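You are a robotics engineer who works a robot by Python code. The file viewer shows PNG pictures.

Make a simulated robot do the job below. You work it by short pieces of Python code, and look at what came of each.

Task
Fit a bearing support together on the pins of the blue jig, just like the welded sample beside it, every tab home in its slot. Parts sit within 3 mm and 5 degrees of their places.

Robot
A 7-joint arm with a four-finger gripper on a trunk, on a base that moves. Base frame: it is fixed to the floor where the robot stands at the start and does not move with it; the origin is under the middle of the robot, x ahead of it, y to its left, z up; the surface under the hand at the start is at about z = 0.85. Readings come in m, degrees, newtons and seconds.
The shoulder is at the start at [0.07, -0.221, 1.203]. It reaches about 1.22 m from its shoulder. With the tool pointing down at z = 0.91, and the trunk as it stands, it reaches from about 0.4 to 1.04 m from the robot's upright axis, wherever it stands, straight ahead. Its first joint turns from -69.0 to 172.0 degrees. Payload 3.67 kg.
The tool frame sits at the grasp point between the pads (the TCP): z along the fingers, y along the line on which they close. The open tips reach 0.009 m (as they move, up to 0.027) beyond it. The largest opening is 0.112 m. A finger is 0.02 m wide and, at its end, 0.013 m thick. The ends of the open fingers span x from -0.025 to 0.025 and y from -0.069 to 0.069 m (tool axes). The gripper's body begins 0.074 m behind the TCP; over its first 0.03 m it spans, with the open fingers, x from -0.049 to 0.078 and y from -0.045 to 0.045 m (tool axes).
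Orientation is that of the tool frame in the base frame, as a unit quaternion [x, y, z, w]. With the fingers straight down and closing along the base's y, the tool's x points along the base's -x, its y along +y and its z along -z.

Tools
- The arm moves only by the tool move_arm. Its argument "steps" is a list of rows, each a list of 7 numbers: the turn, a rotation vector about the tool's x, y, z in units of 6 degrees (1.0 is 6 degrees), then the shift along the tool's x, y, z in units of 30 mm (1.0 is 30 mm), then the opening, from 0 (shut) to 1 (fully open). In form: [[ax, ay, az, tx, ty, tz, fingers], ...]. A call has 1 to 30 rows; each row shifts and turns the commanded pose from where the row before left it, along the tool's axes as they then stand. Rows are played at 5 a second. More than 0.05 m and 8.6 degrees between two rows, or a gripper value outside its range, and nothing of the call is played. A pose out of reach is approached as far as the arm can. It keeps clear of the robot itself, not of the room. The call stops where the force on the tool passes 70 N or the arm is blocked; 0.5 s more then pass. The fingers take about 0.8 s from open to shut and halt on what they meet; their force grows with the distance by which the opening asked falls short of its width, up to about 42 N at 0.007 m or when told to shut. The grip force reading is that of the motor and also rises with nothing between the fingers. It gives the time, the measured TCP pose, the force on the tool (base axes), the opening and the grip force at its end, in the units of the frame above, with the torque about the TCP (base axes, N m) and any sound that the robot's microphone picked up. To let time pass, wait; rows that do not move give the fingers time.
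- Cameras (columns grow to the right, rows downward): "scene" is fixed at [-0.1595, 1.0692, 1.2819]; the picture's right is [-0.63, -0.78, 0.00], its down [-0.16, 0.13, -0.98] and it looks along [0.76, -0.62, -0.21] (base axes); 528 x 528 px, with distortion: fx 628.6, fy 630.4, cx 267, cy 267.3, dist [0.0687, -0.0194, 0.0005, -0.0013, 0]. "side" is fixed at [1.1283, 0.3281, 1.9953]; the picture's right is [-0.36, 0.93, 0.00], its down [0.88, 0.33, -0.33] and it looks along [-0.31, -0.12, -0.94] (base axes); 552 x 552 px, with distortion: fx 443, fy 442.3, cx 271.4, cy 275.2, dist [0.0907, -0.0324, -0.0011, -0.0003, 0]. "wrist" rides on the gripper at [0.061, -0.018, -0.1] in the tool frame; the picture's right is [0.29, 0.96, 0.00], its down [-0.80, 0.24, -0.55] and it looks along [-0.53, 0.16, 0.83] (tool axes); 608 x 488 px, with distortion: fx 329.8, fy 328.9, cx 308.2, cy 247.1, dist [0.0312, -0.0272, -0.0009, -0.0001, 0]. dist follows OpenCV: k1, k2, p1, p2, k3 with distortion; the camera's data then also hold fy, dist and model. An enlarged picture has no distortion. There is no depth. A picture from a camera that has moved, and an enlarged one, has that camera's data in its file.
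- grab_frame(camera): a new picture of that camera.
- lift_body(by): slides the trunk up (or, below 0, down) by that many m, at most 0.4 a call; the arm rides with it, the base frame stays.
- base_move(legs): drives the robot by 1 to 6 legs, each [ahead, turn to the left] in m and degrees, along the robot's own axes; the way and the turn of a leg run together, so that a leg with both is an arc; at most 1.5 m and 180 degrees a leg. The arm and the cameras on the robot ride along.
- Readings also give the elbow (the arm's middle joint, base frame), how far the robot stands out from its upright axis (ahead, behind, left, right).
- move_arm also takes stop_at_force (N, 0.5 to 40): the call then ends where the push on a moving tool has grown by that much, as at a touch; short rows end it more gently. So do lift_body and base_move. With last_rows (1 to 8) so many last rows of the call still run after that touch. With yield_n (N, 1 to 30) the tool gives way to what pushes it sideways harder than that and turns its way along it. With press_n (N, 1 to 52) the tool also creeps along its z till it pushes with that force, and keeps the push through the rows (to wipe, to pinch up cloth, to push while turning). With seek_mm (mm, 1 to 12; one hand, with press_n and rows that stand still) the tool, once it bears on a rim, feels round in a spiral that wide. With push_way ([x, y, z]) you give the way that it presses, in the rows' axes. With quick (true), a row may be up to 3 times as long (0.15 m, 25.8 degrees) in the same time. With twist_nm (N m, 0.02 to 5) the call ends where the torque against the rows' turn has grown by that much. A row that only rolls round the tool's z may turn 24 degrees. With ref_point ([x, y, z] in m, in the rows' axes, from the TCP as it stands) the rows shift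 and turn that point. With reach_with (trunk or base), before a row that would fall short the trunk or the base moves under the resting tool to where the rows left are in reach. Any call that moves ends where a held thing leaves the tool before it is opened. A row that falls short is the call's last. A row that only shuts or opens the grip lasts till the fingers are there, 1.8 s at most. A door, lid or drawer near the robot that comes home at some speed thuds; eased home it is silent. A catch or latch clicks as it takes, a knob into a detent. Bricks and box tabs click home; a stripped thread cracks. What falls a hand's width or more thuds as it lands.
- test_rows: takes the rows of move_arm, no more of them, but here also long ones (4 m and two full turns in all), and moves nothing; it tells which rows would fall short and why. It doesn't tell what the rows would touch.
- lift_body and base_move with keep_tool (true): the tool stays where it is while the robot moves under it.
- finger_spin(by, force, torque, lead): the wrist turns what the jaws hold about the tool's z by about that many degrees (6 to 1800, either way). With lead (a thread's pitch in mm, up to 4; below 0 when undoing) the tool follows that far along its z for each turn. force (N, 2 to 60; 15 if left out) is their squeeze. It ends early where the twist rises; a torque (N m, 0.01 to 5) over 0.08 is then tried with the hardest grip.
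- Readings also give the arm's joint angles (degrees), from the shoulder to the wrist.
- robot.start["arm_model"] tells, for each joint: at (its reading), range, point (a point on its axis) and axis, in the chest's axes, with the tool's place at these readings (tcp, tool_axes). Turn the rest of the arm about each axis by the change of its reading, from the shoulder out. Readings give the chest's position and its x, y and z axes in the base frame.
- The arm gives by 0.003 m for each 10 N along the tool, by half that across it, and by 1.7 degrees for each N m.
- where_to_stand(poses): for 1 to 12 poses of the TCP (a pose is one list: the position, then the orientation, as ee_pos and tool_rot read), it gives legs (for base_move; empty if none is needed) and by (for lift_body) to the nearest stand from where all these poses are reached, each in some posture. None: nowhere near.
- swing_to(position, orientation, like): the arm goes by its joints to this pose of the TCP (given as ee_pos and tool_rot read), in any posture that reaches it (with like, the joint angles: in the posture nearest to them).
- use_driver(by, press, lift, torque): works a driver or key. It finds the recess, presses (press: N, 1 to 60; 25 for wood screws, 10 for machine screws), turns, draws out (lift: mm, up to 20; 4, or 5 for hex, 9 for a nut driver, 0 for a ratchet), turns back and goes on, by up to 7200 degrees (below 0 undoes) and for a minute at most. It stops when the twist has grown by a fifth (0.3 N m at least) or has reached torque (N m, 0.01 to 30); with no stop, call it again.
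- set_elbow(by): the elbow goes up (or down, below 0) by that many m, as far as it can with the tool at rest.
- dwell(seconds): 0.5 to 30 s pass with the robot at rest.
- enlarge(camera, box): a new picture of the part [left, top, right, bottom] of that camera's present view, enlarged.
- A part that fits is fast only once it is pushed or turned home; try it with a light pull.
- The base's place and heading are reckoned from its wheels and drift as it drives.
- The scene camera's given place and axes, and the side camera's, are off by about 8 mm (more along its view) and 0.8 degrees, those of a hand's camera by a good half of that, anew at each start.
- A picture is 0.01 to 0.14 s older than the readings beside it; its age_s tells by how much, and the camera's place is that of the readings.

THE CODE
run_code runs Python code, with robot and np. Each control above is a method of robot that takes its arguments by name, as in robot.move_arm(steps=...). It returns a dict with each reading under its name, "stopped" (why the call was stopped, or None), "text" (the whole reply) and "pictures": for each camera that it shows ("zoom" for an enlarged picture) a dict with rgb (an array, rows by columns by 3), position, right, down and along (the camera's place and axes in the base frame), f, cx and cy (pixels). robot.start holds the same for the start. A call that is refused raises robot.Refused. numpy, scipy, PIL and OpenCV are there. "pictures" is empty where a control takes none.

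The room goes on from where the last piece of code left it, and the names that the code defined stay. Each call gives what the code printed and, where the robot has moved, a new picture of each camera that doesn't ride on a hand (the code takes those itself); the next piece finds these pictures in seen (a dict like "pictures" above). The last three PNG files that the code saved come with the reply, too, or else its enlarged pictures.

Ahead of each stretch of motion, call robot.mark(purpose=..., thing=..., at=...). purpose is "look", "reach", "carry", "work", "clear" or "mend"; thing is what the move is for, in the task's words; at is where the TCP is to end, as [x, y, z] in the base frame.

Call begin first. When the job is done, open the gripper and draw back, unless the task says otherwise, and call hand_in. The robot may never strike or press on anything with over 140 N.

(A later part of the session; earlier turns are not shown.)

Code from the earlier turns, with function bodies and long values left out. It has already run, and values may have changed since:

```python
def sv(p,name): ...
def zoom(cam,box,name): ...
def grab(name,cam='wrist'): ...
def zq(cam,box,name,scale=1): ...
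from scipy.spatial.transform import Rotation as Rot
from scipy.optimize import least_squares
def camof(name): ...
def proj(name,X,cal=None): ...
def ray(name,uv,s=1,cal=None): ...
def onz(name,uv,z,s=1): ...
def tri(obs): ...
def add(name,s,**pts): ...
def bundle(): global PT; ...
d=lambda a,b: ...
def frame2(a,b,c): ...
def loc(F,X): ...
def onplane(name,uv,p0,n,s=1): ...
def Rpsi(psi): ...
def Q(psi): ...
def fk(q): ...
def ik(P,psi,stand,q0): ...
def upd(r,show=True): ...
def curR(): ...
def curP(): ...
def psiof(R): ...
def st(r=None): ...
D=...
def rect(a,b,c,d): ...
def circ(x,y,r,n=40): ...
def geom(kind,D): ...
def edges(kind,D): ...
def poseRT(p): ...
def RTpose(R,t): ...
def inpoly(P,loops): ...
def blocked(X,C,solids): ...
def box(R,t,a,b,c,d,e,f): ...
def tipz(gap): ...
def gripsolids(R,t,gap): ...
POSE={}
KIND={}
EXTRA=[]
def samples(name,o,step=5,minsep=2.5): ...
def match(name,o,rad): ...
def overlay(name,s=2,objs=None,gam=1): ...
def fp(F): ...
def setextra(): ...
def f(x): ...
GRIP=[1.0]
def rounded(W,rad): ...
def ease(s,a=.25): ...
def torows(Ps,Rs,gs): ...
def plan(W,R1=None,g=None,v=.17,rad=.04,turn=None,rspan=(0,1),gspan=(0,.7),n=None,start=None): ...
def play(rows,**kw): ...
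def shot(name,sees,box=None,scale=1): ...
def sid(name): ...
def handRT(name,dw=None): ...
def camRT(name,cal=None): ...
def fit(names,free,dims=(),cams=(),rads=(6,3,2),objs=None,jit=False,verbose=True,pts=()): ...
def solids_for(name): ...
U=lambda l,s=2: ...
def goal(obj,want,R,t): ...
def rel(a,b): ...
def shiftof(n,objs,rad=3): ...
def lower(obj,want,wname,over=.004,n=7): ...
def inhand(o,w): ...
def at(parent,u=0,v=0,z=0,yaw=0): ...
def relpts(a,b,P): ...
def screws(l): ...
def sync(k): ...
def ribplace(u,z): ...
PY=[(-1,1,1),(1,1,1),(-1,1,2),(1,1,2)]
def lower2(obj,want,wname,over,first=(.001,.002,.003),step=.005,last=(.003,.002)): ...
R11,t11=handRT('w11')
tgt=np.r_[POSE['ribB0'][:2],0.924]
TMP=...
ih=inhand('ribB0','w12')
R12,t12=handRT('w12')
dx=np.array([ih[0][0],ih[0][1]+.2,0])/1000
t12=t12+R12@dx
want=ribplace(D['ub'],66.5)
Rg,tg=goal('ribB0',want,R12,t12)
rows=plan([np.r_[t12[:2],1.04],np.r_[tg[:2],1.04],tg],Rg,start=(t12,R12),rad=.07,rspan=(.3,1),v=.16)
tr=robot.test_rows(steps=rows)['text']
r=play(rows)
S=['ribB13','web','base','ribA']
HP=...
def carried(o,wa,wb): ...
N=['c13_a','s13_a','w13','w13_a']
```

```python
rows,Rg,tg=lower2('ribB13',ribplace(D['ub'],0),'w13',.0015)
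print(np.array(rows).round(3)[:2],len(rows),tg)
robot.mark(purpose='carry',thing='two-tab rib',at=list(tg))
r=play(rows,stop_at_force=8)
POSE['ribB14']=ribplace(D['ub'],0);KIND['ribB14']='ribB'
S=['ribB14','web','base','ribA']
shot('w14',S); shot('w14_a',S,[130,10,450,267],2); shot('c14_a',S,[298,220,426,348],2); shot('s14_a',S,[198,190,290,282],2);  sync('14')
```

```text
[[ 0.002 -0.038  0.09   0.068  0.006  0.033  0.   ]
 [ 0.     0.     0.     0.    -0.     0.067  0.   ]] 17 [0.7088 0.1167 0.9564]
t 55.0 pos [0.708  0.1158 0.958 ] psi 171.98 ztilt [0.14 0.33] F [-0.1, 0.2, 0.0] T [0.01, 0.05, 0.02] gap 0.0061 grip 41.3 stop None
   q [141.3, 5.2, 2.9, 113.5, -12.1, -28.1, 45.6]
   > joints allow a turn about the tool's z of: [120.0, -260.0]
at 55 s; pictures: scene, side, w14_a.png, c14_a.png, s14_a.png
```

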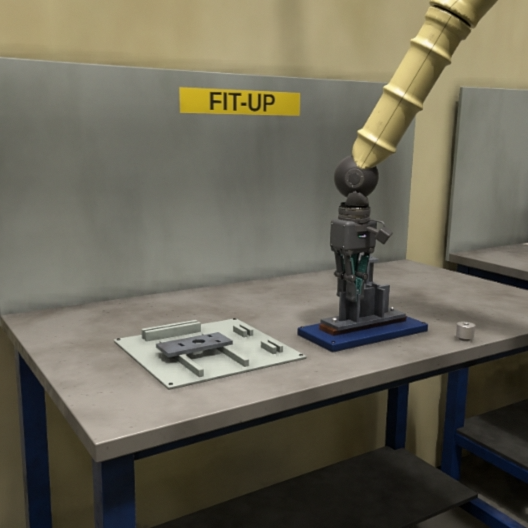

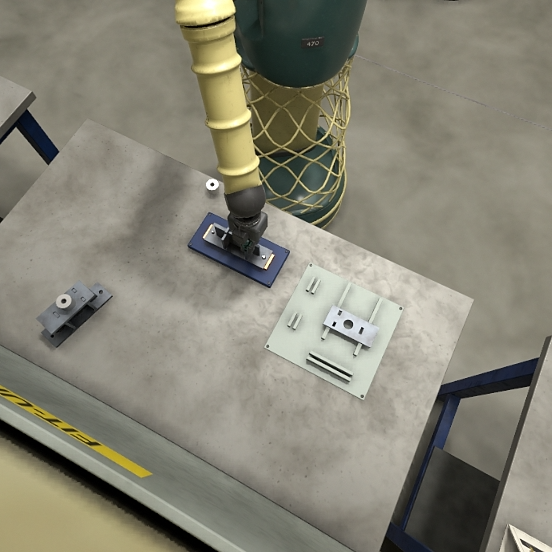

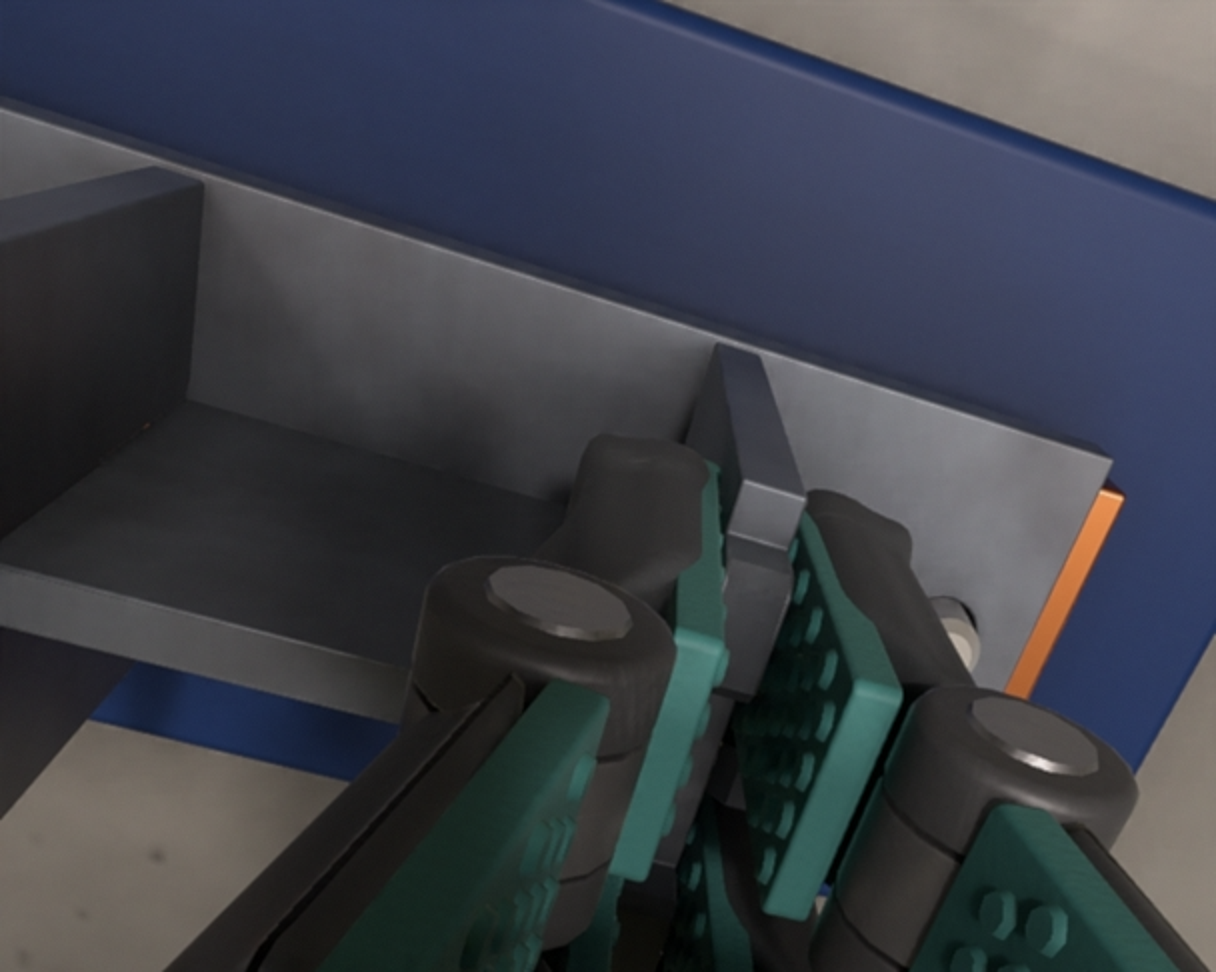

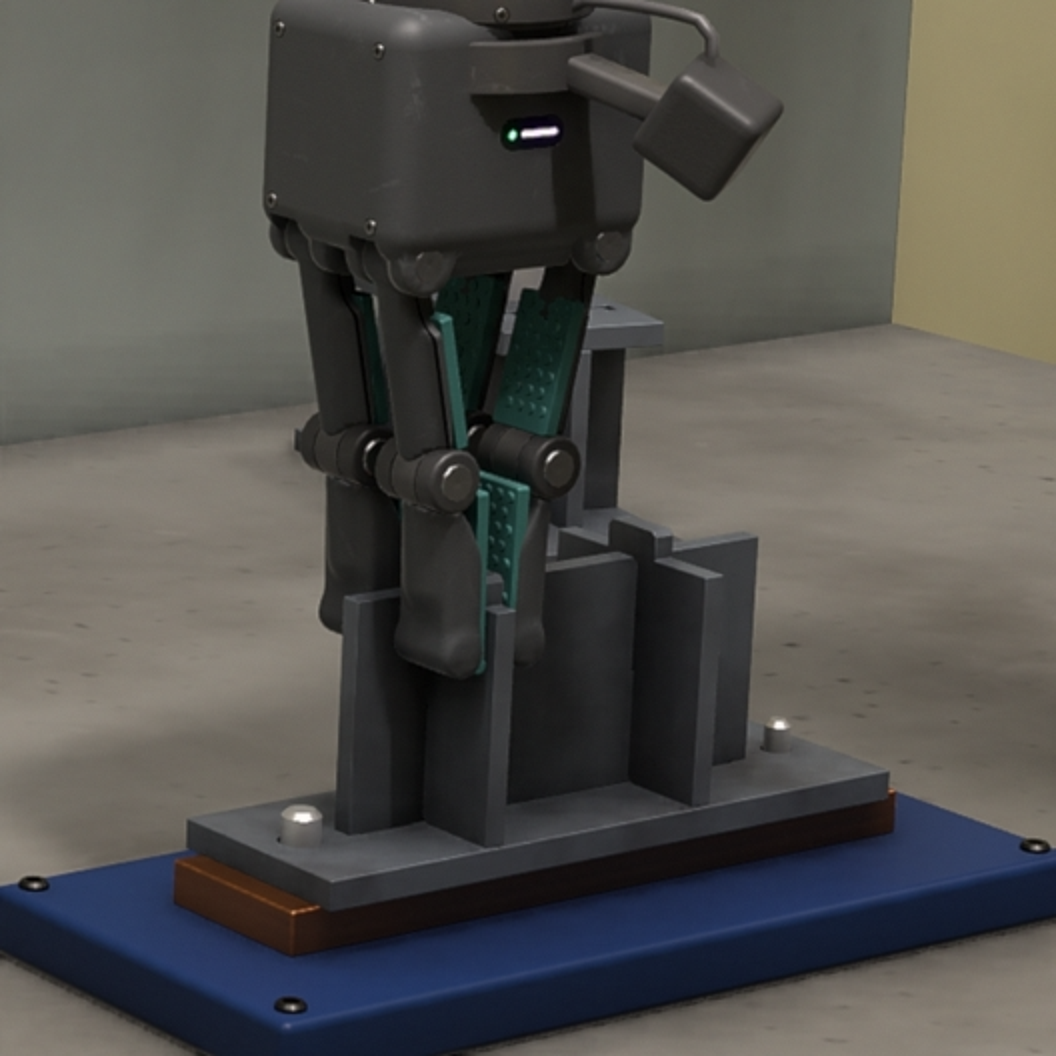

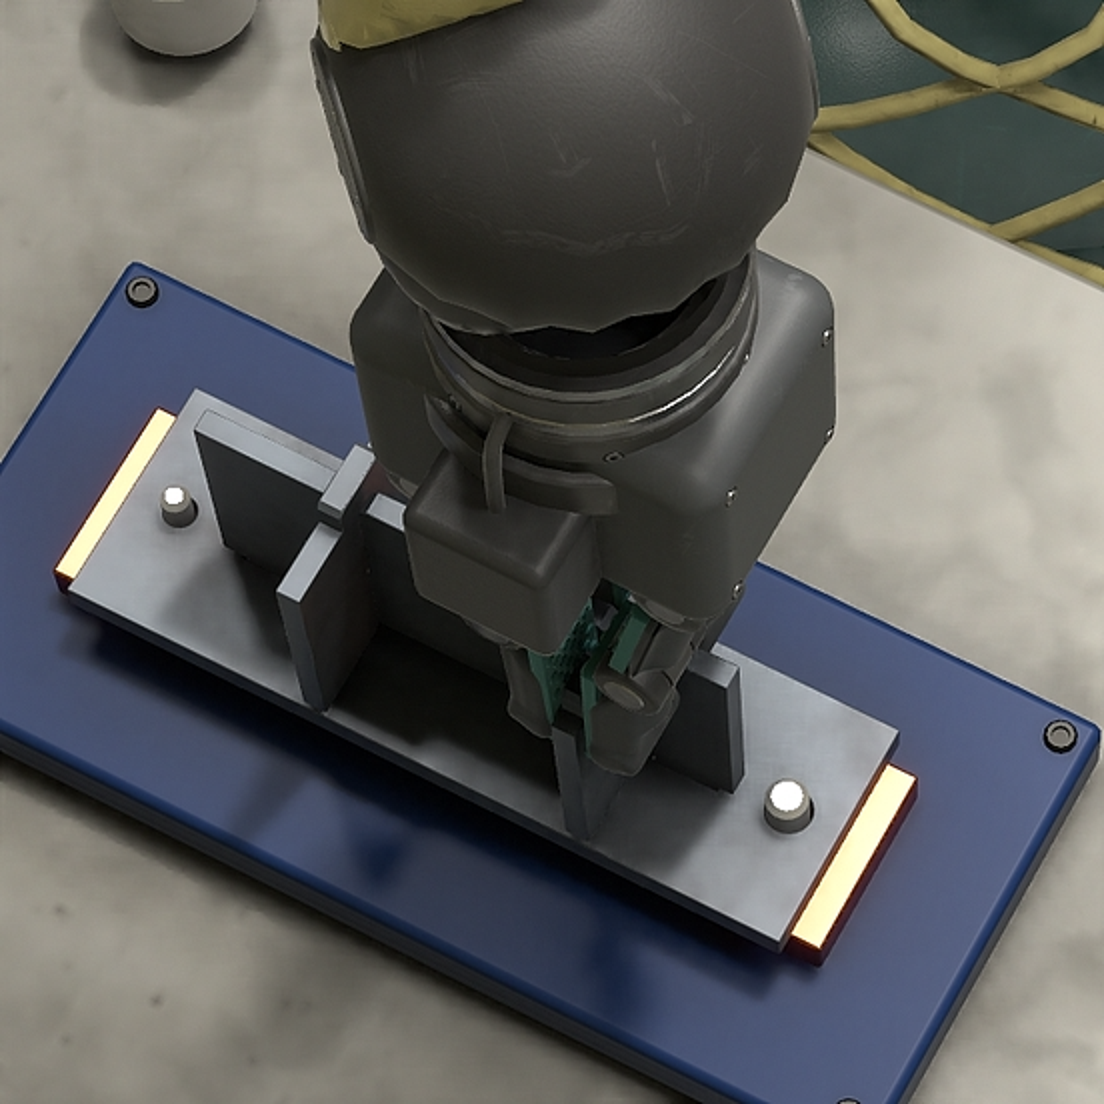

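```python
HP+=[('c14_a','hand',screws(PY),U([(280,29),(379,50),(272,200),(370,227)]),.5),
('s14_a','hand',screws(PY),U([(732,495),(828,337),(737,590),(830,435)]),.7)]
fit([],{},rads=(2,),jit=True,pts=HP[-2:],verbose=False)
fit(['c14_a','s14_a','w14','w14_a'],{'ribB14':range(6)},rads=(5,3,2),jit=True,pts=HP[-2:],verbose=False)
print(rel('ribB14','base'))
assert rel('ribB14','base')[2]<60.6
R14,t14=handRT('w14'); print(t14)
tgt=at('top0',u=5,z=12)[:3]
GRIP[0]=.2
rows=plan([np.r_[t14[:2],1.03],np.r_[tgt[:2],0.975],tgt],Rpsi(262.37),g=.70,gspan=(.3,.7),start=(t14+[0,0,-.0005],R14),rad=.035,rspan=(.25,.88),n=20)
tr=robot.test_rows(steps=rows)['text']; assert 'every row' in tr
robot.mark(purpose='clear',thing='two-tab rib',at=list(t14+[0,0,.04]))
r=play([[0,0,0,0,0,0,.2]])
robot.mark(purpose='reach',thing='top plate',at=list(tgt))
r=play(rows); print(tgt)
S=['top0']; EXTRA[:]=[]
shot('w15',S); shot('c15_a',S,[135,245,261,371],2); sync('15')
POSE['ribB']=POSE['ribB14'].copy();KIND['ribB']='ribB'
S=['ribA','ribB','web','base']
shot('c15_j',S,[320,262,408,350],2); shot('s15_j',S,[192,196,284,288],2)
```

```text
[ 40.1   -0.02  59.87 -89.99  -0.01   0.25]
[0.709  0.1165 0.9566]
t 55.5 pos [0.7076 0.1162 0.9577] psi 171.98 ztilt [0.14 0.33] F [0.3, 0.3, 0.4] T [0.03, -0.02, 0.02] gap 0.0222 grip 0.0 stop None
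   q [141.3, 5.2, 2.9, 113.5, -12.1, -28.1, 45.6]
   > mean force: [0.03, -0.22, 0.55]
   > joints allow a turn about the tool's z of: [120.0, -260.0]
t 60.1 pos [0.8082 0.425  0.8893] psi 261.97 ztilt [-0.15  0.17] F [-0.2, 0.3, -0.3] T [0.0, -0.01, 0.01] gap 0.0779 grip 0.1 stop None
   q [112.3, 0.6, 29.2, 66.8, -34.1, -53.8, -20.9]
   > joints allow a turn about the tool's z of: [180.0, -160.0]
[0.8087 0.4244 0.8886]
at 60 s; pictures: scene, side, c15_a.png, c15_j.png, s15_j.png
```

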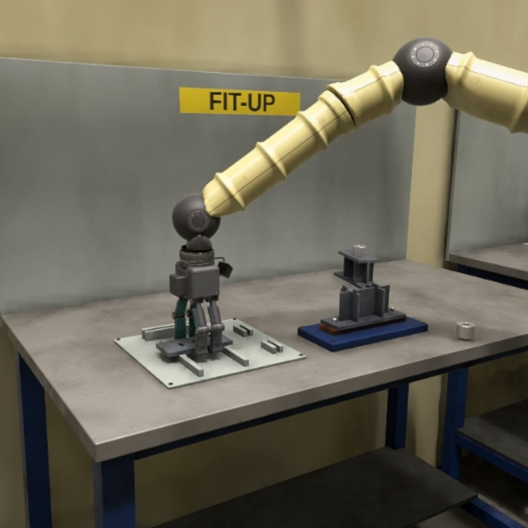

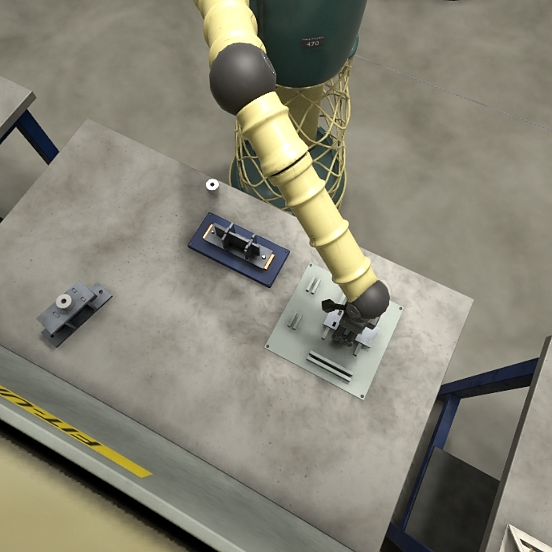

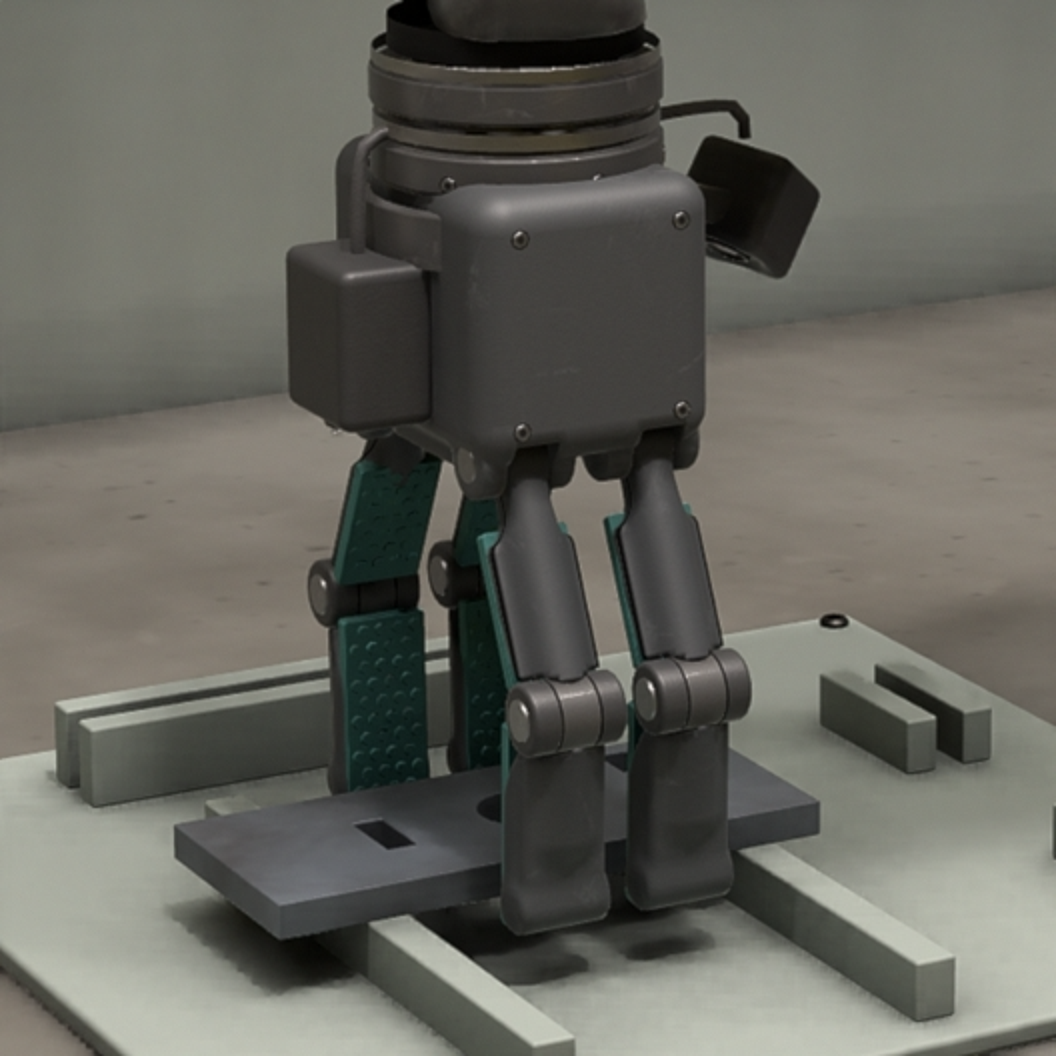

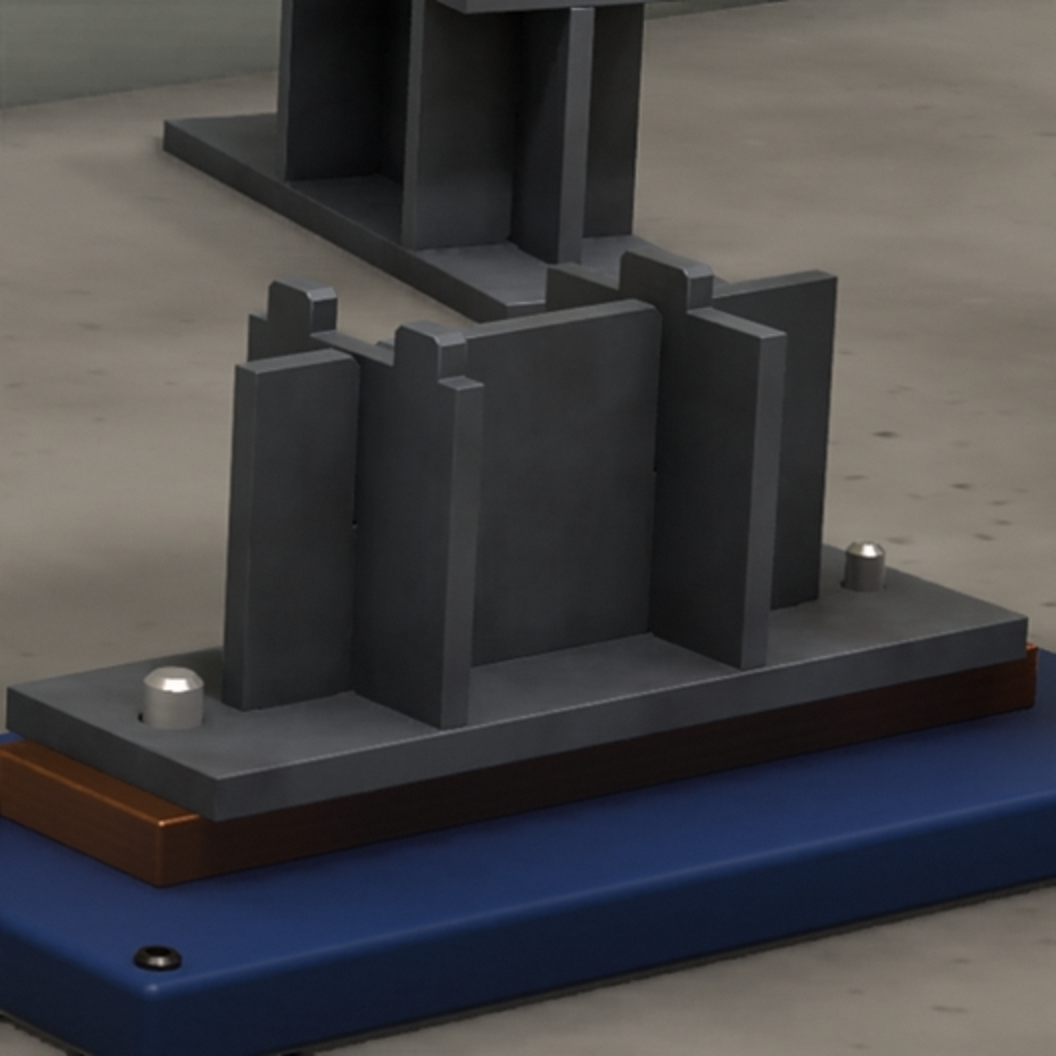

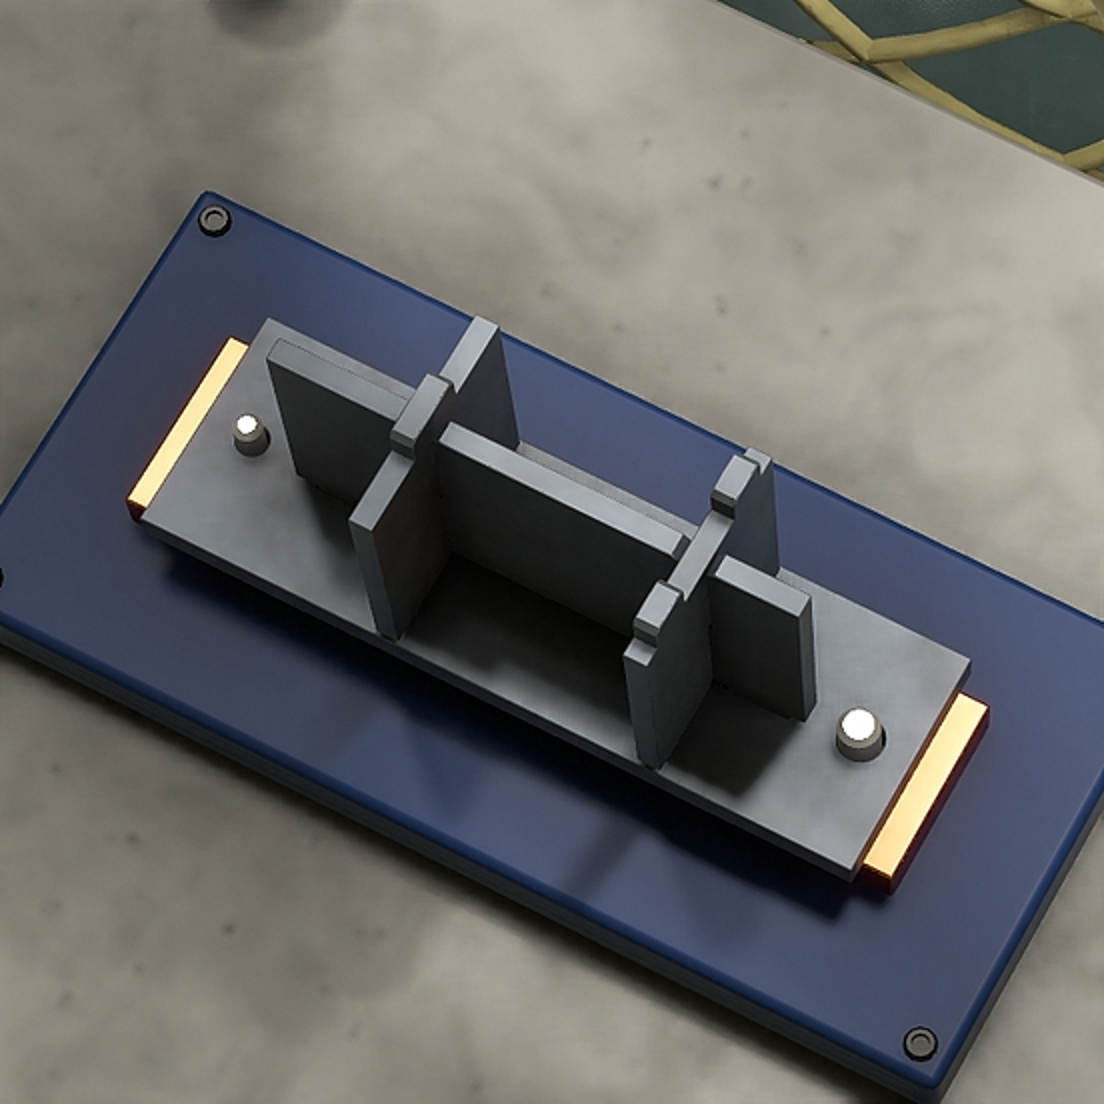

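```python
HP+=[('c15_a','hand',screws(PY),U([(520,239),(681,219),(522,432),(682,409)]),.5)]
fit([],{},rads=(2,),jit=True,pts=HP[-1:],verbose=False)
fit(['w15'],{},rads=(8,5,3,2),jit=True,pts=HP[-1:]); ih=inhand('top0','w15'); print(ih)
fit(['c15_j','s15_j'],{'web':range(6),'ribA':range(6),'ribB':range(6),'base':range(4)},rads=(4,3,2))
for o in('web','ribA','ribB'): print(o,rel(o,'base'))
tabs=np.r_[relpts('ribA','base',[(0,0,7)]),relpts('ribB','base',[(-17,0,7),(17,0,7)])]; print(tabs)
slots=np.array([(D['ua'],0),(D['ub'],17),(D['ub'],-17)])
s=least_squares(lambda x:(slots+x[:2]+np.radians(x[2])*slots[:,::-1]*[-1,1]-tabs[:,:2]).ravel(),[0,0,0]); print(s.x,s.fun)
TOPX=s.x
def topplace(z): return at('base',u=TOPX[0],v=TOPX[1],z=59.8+7.7+z,yaw=TOPX[2])
assert abs(ih[0][0]+5)<2 and abs(ih[0][1])<2
R15,t15=handRT('w15'); dx=np.array([0,ih[0][1],0])/1000; t15=t15+R15@dx
want=topplace(7.6+7.5)
Rg,tg=goal('top0',want,R15,t15); Rg=Rot.from_euler('z',want[3]-psiof(Rg),degrees=True).as_matrix()@Rg; print(tg,psiof(Rg))
GRIP[0]=.4
rows=plan([np.r_[t15[:2],0.975],np.r_[tg[:2],1.025],tg],Rg,start=(t15,R15),rad=.05,turn=-180,rspan=(.165,1),n=30)
tr=robot.test_rows(steps=rows)['text']; print(tr); assert 'every row' in tr
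A=np.array(rows); print(np.c_[np.cumsum(A[:,2])*6,np.cumsum(A[:,5])*30,np.cumsum(np.hypot(A[:,3],A[:,4]))*30].round(0).T)
```

```text
w15/top0 n235 0.48; c15_a/hand n8 0.17
stop 15 [-0.04  0.02 -0.  ] [ 0.24  0.38 -0.25]
(array([-6.32, -0.62, 12.8 ]), array([[ 57.29,  -0.35,   0.09],
       [ -0.35, -57.29,   0.12],
       [  0.09,  -0.12, -57.3 ]]))
c15_j/ribA n135 0.56; c15_j/ribB n112 0.67; c15_j/web n208 0.26; c15_j/base n297 0.52; s15_j/ribA n91 0.23; s15_j/ribB n96 0.22; s15_j/web n159 0.22; s15_j/base n347 0.34
web [ 0.7034  0.077   0.9464 82.4575  0.0894 -0.0015]
ribA [ 0.6998  0.0496  0.9465 -7.8698  0.21    0.2014]
ribB [ 0.7089  0.1165  0.9465 -8.1668  0.0674  0.2404]
base [ 0.7035  0.0769  0.8867 82.3564  0.      0.    ]
web [ 0.12  0.1  59.73  0.1   0.09 -0.  ]
ribA [-27.53  -0.04  59.86 -90.23   0.21   0.2 ]
ribB [ 40.01  -0.12  59.87 -90.52   0.07   0.24]
[[-27.56  -0.06  66.86]
 [ 40.15  16.85  66.94]
 [ 39.84 -17.15  66.8 ]]
[ 0.1974 -0.0757 -0.1469] [-0.1538  0.0559 -0.0345 -0.0279  0.1883 -0.0279]
[0.7044 0.0833 0.9821] 82.20948717161576
every row is in reach
[[   0.    0.    0.    0.    0.    1.    6.   13.   21.   29.   37.   45.   53.   62.   70.   78.   86.   94.  102.  111.  119.  127.  135.  143.  151.  159.
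   168.  174.  178.  180.]
 [  -1.   -5.  -12.  -21.  -33.  -48.  -65.  -80.  -89.  -93.  -96.  -99. -102. -104. -107. -110. -113. -116. -119. -121. -124. -127. -130. -129. -123. -114.
  -105.  -98.  -94.  -93.]
 [   0.    0.    0.    0.    0.    1.    6.   18.   36.   55.   75.   95.  115.  135.  155.  174.  194.  214.  234.  254.  274.  293.  313.  330.  344.  351.
   354.  355.  356.  356.]]
at 60 s; pictures: scene, side
```

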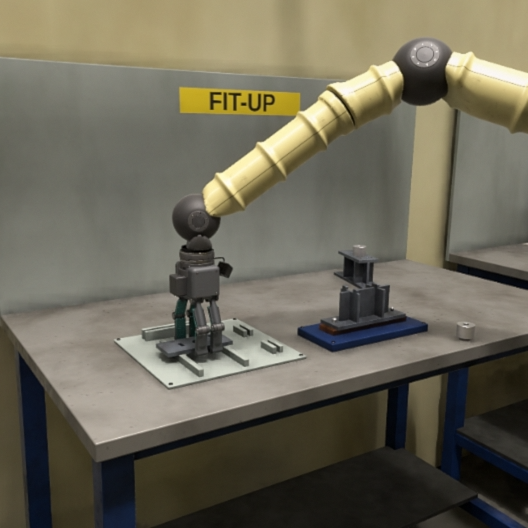

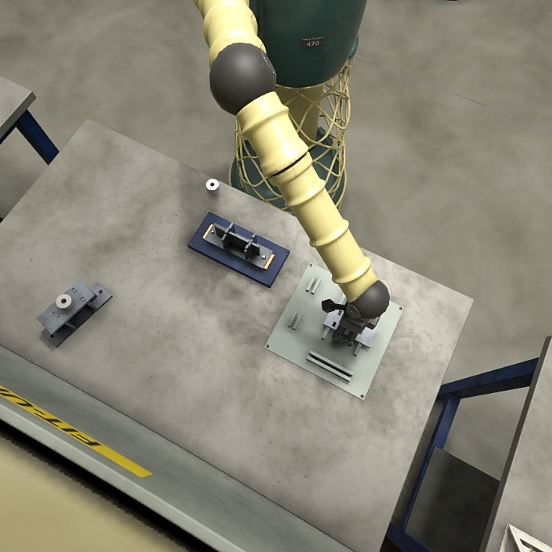

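```python
robot.mark(purpose='reach',thing='top plate',at=list(t15))
r=play([[0,0,0,*(dx/.03),.55],[0,0,0,0,0,0,.40]])
assert 0.054<r['finger_gap']<0.061 and r['grasp_force']>30
robot.mark(purpose='carry',thing='top plate',at=list(tg-[0,0,.015]))
r=play(rows)
POSE['top16']=want.copy();KIND['top16']='top'
S=['top16','ribA','ribB','web','base']
shot('w16',S); shot('w16_a',S,[205,0,505,240],2); shot('c16_a',S,[302,206,428,332],2); shot('s16_a',S,[190,184,282,276],2);  sync('16')
```

```text
t 61.1 pos [0.8087 0.4249 0.8891] psi 262.13 ztilt [-0.15  0.17] F [-0.6, -0.2, 0.6] T [-0.13, -0.01, -0.04] gap 0.0579 grip 41.7 stop None
   q [112.3, 0.6, 29.2, 66.7, -34.0, -53.9, -21.0]
   > joints allow a turn about the tool's z of: [180.0, -160.0]
t 67.6 pos [0.7053 0.0842 0.982 ] psi 82.46 ztilt [0.18 0.31] F [-0.1, 0.3, -3.6] T [0.04, 0.04, -0.02] gap 0.0579 grip 41.9 stop None
   q [143.8, -7.3, -9.5, 116.2, 23.6, -30.3, 101.4]
   > joints allow a turn about the tool's z of: [30.0, -350.0]
at 68 s; pictures: scene, side, w16_a.png, c16_a.png, s16_a.png
```

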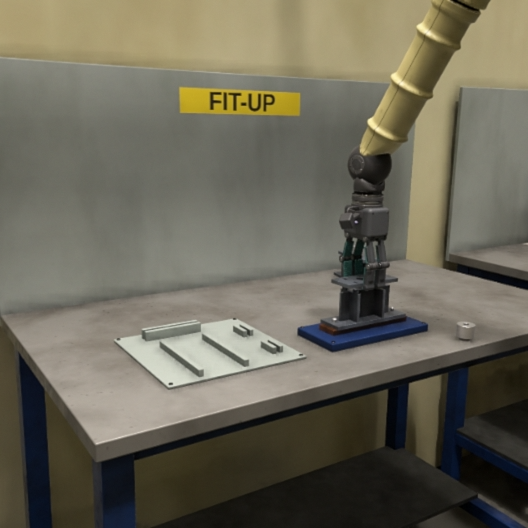

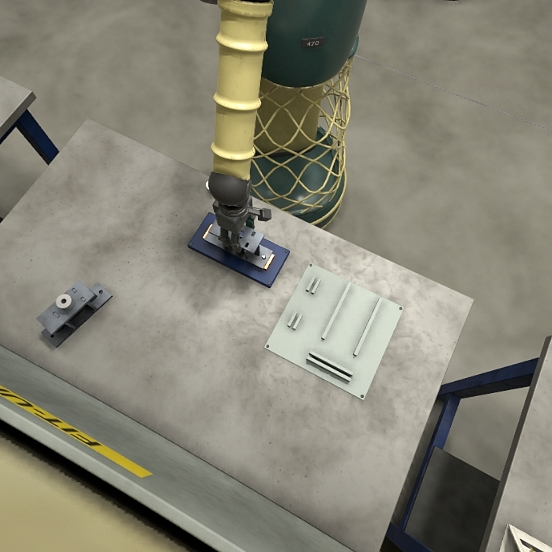

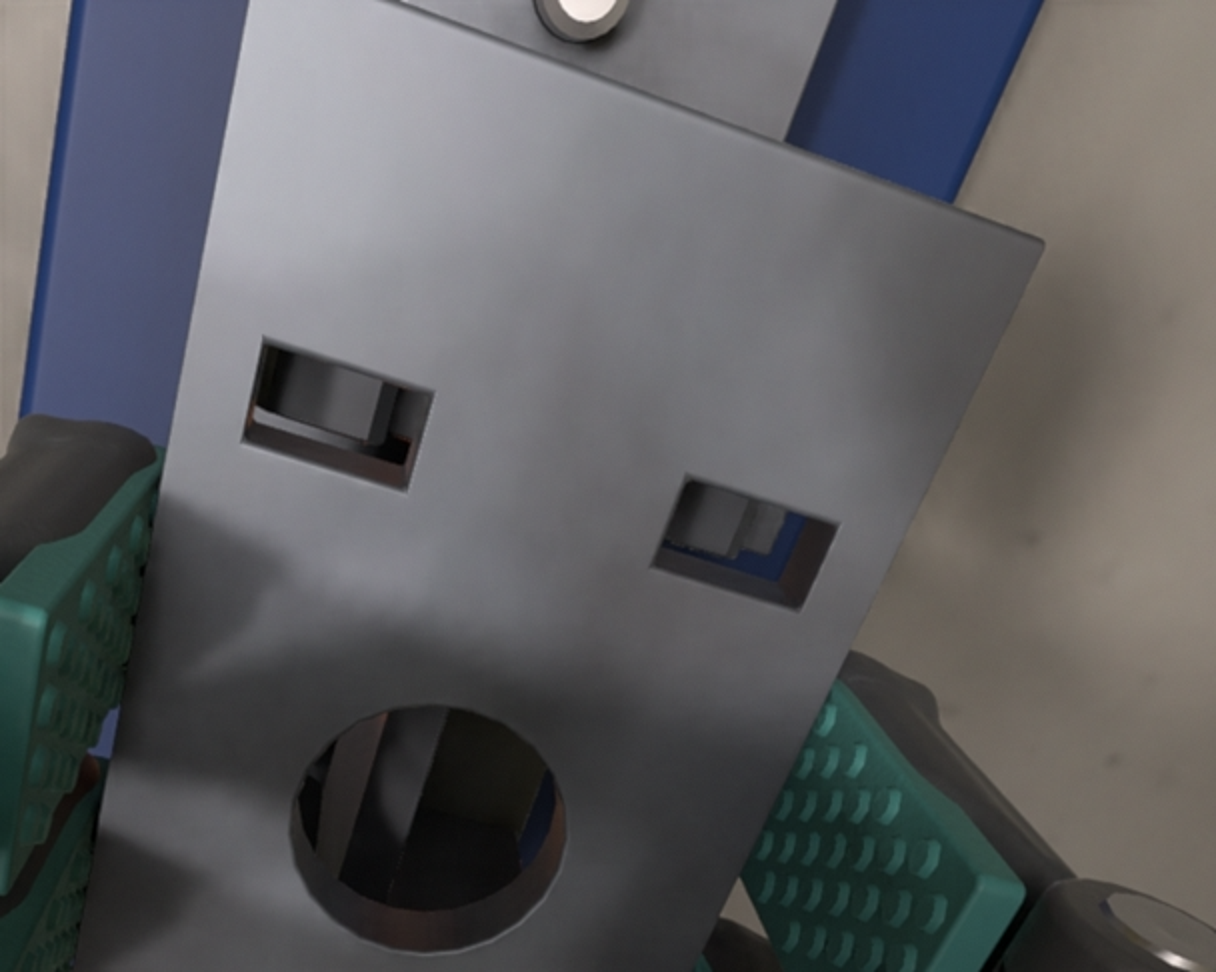

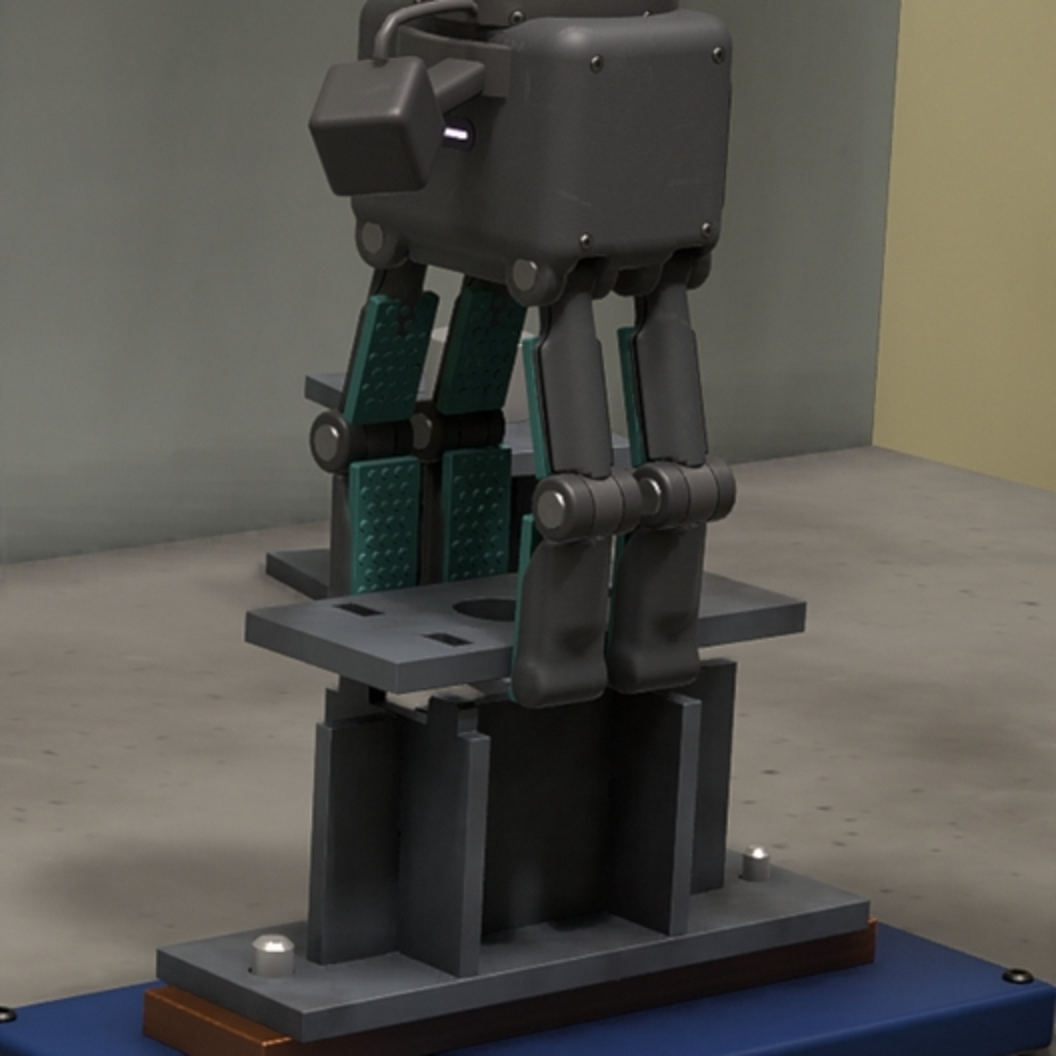

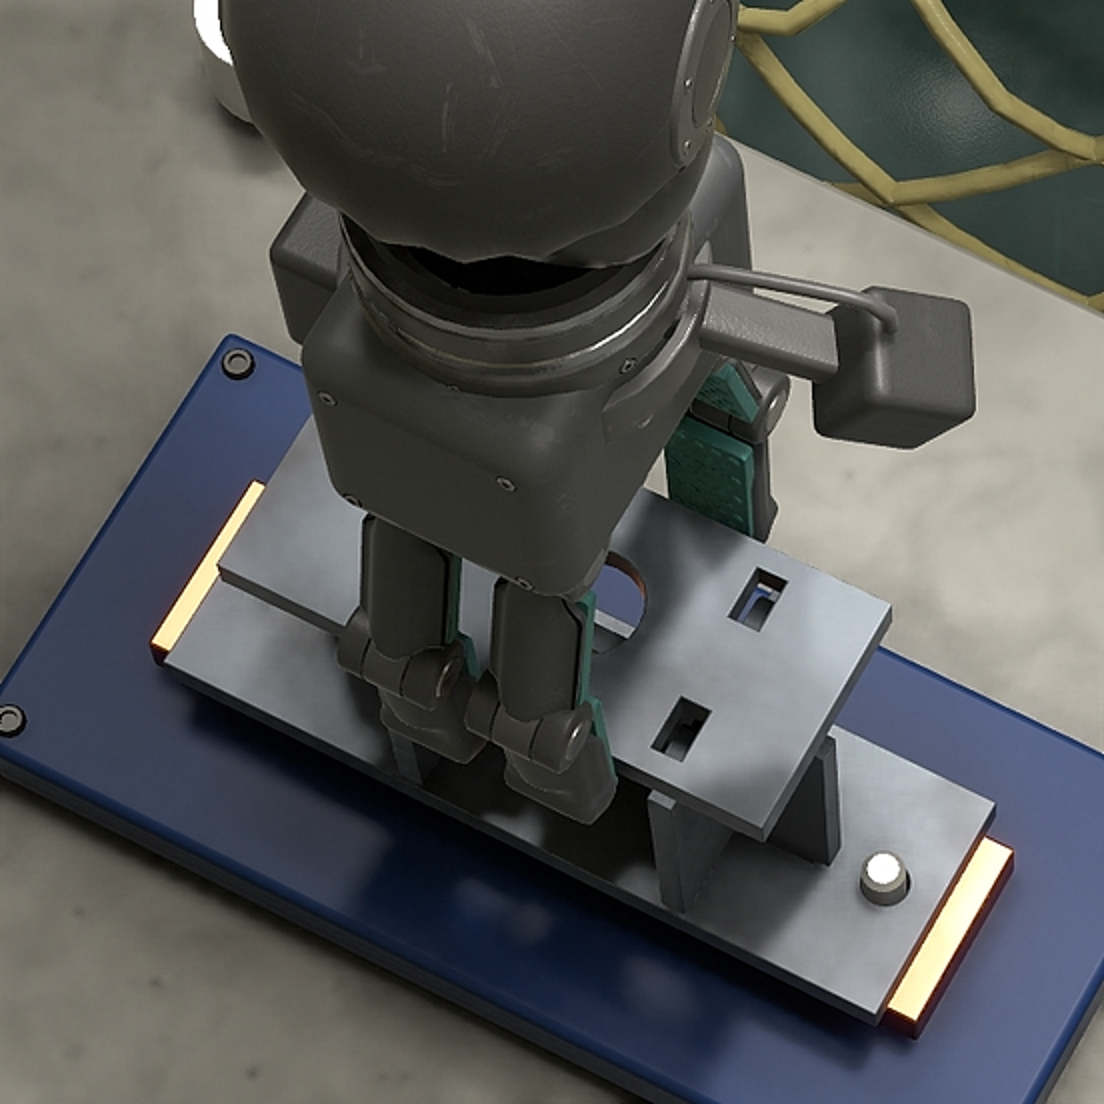

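```python
MY=[(1,-1,1),(-1,-1,1),(1,-1,2),(-1,-1,2)]
HP+=[('s16_a','hand',screws(PY),U([(327,399),(505,483),(352,500),(523,583)]),.5),
('c16_a','hand',screws(MY),U([(597,63),(719,54),(586,241),(707,229)]),.5)]
fit([],{},rads=(2,),jit=True,pts=HP[-2:])
fit(['c16_a','s16_a'],{'top16':range(6)},objs=['top16'],rads=(8,5,3,2)); print(rel('top16','base'))
fit(['c16_a','s16_a','w16','w16_a'],{'top16':range(6)},rads=(5,3,2),jit=True,pts=HP[-2:]); print(rel('top16','base'),TOPX,inhand('top16','w16'))
overlay('w16_a',gam=.6)
```

```text
s16_a/hand n8 0.41; c16_a/hand n8 0.09
stop 16 [ 0.04  0.09 -0.01] [-1.07  0.09 -0.48]
c16_a/top16 n131 0.26; s16_a/top16 n156 0.34
top16 [ 0.7052  0.0778  0.9681 82.5944 -0.0156 -0.3933]
[ 1.18 -1.64 81.42  0.24 -0.02 -0.39]
c16_a/top16 n134 0.30; c16_a/ribA n50 0.35; c16_a/ribB n84 0.56; c16_a/web n90 0.29; c16_a/base n210 0.39; s16_a/top16 n154 0.34; s16_a/ribA n4 0.33; s16_a/ribB n29 0.25; s16_a/web n21 0.35; s16_a/base n259 0.33; w16/top16 n227 0.46; w16/ribA n5 0.51; w16/ribB n21 0.57; w16/web n18 0.70; w16/base n11 0.23; w16_a/top16 n308 0.96; w16_a/ribA n11 0.14; w16_a/ribB n53 0.75; w16_a/web n42 0.68; w16_a/base n27 0.35; s16_a/hand n8 0.36; c16_a/hand n8 0.19
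top16 [ 0.7052  0.0778  0.9681 82.6337 -0.1383 -0.4716]
stop 16 [0.16 0.01 0.06] [-1.22 -0.22 -0.35]
[ 1.2  -1.65 81.44  0.28 -0.14 -0.47] [ 0.1974 -0.0757 -0.1469] (array([-6.28, -0.17, 12.48]), array([[ 57.3 ,  -0.26,  -0.04],
       [ -0.26, -57.29,  -0.18],
       [ -0.04,   0.18, -57.3 ]]))
at 68 s; pictures: w16_a_o.png
```

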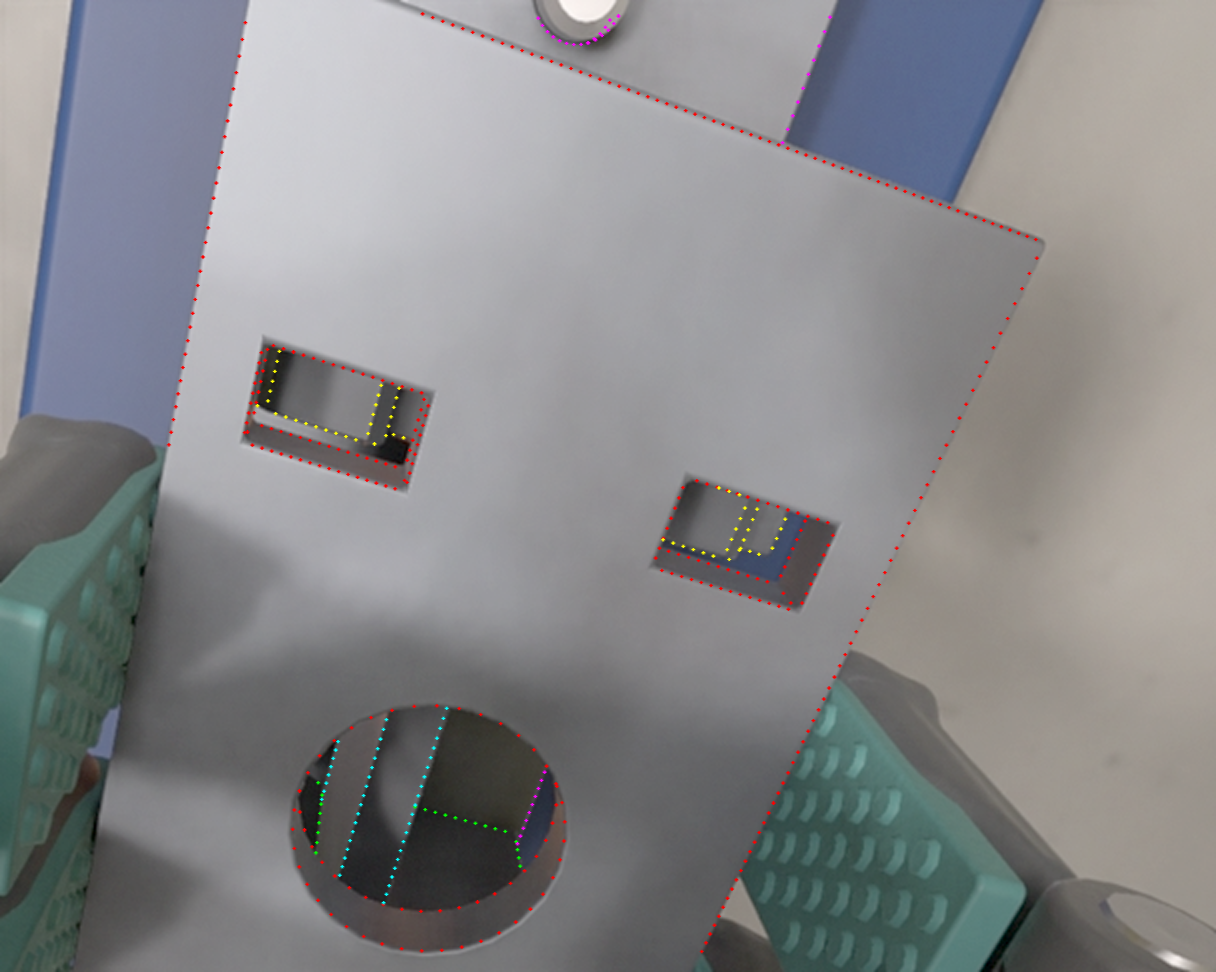

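```python
rows,Rg,tg=lower2('top16',topplace(0),'w16',.0024,first=(.001,.002),step=.003,last=(.002,))
print(np.array(rows).round(3),tg)
robot.mark(purpose='carry',thing='top plate',at=list(tg))
r=play(rows,stop_at_force=12)
POSE['top17']=topplace(0);KIND['top17']='top'
S=['top17','ribA','ribB','web','base']
shot('w17',S); shot('w17_a',S,[150,0,570,337],2); shot('c17_a',S,[302,212,428,338],2); shot('s17_a',S,[190,184,282,276],2);  sync('17')
fit(['c17_a','s17_a'],{'top17':range(6)},objs=['top17'],rads=(8,5,3,2)); print(rel('top17','base'))
```

```text
[[ 0.022 -0.079  0.071 -0.03  -0.05   0.033  0.4  ]
 [ 0.     0.     0.     0.     0.     0.067  0.4  ]
 [ 0.     0.     0.     0.     0.     0.095  0.4  ]
 [ 0.     0.     0.     0.     0.     0.095  0.4  ]
 [ 0.     0.     0.     0.     0.     0.095  0.4  ]
 [ 0.     0.     0.     0.     0.     0.095  0.4  ]
 [ 0.     0.     0.     0.     0.     0.067  0.4  ]] [0.7046 0.0833 0.9666]
t 69.3 pos [0.7031 0.0814 0.9679] psi 81.97 ztilt [ 0.31 -0.18] F [-1.0, -0.7, 3.8] T [0.42, 0.03, -0.02] gap 0.0579 grip 42.4 stop None
   q [142.4, -7.6, -9.5, 116.1, 24.1, -29.2, 101.7]
   > joints allow a turn about the tool's z of: [40.0, -350.0]
c17_a/top17 n131 0.28; s17_a/top17 n138 0.35
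top17 [ 0.7039  0.0773  0.9545 82.1599 -0.0514  0.0329]
[ 0.48 -0.4  67.85 -0.2  -0.05  0.03]
at 69 s; pictures: scene, side, w17_a.png, c17_a.png, s17_a.png
```

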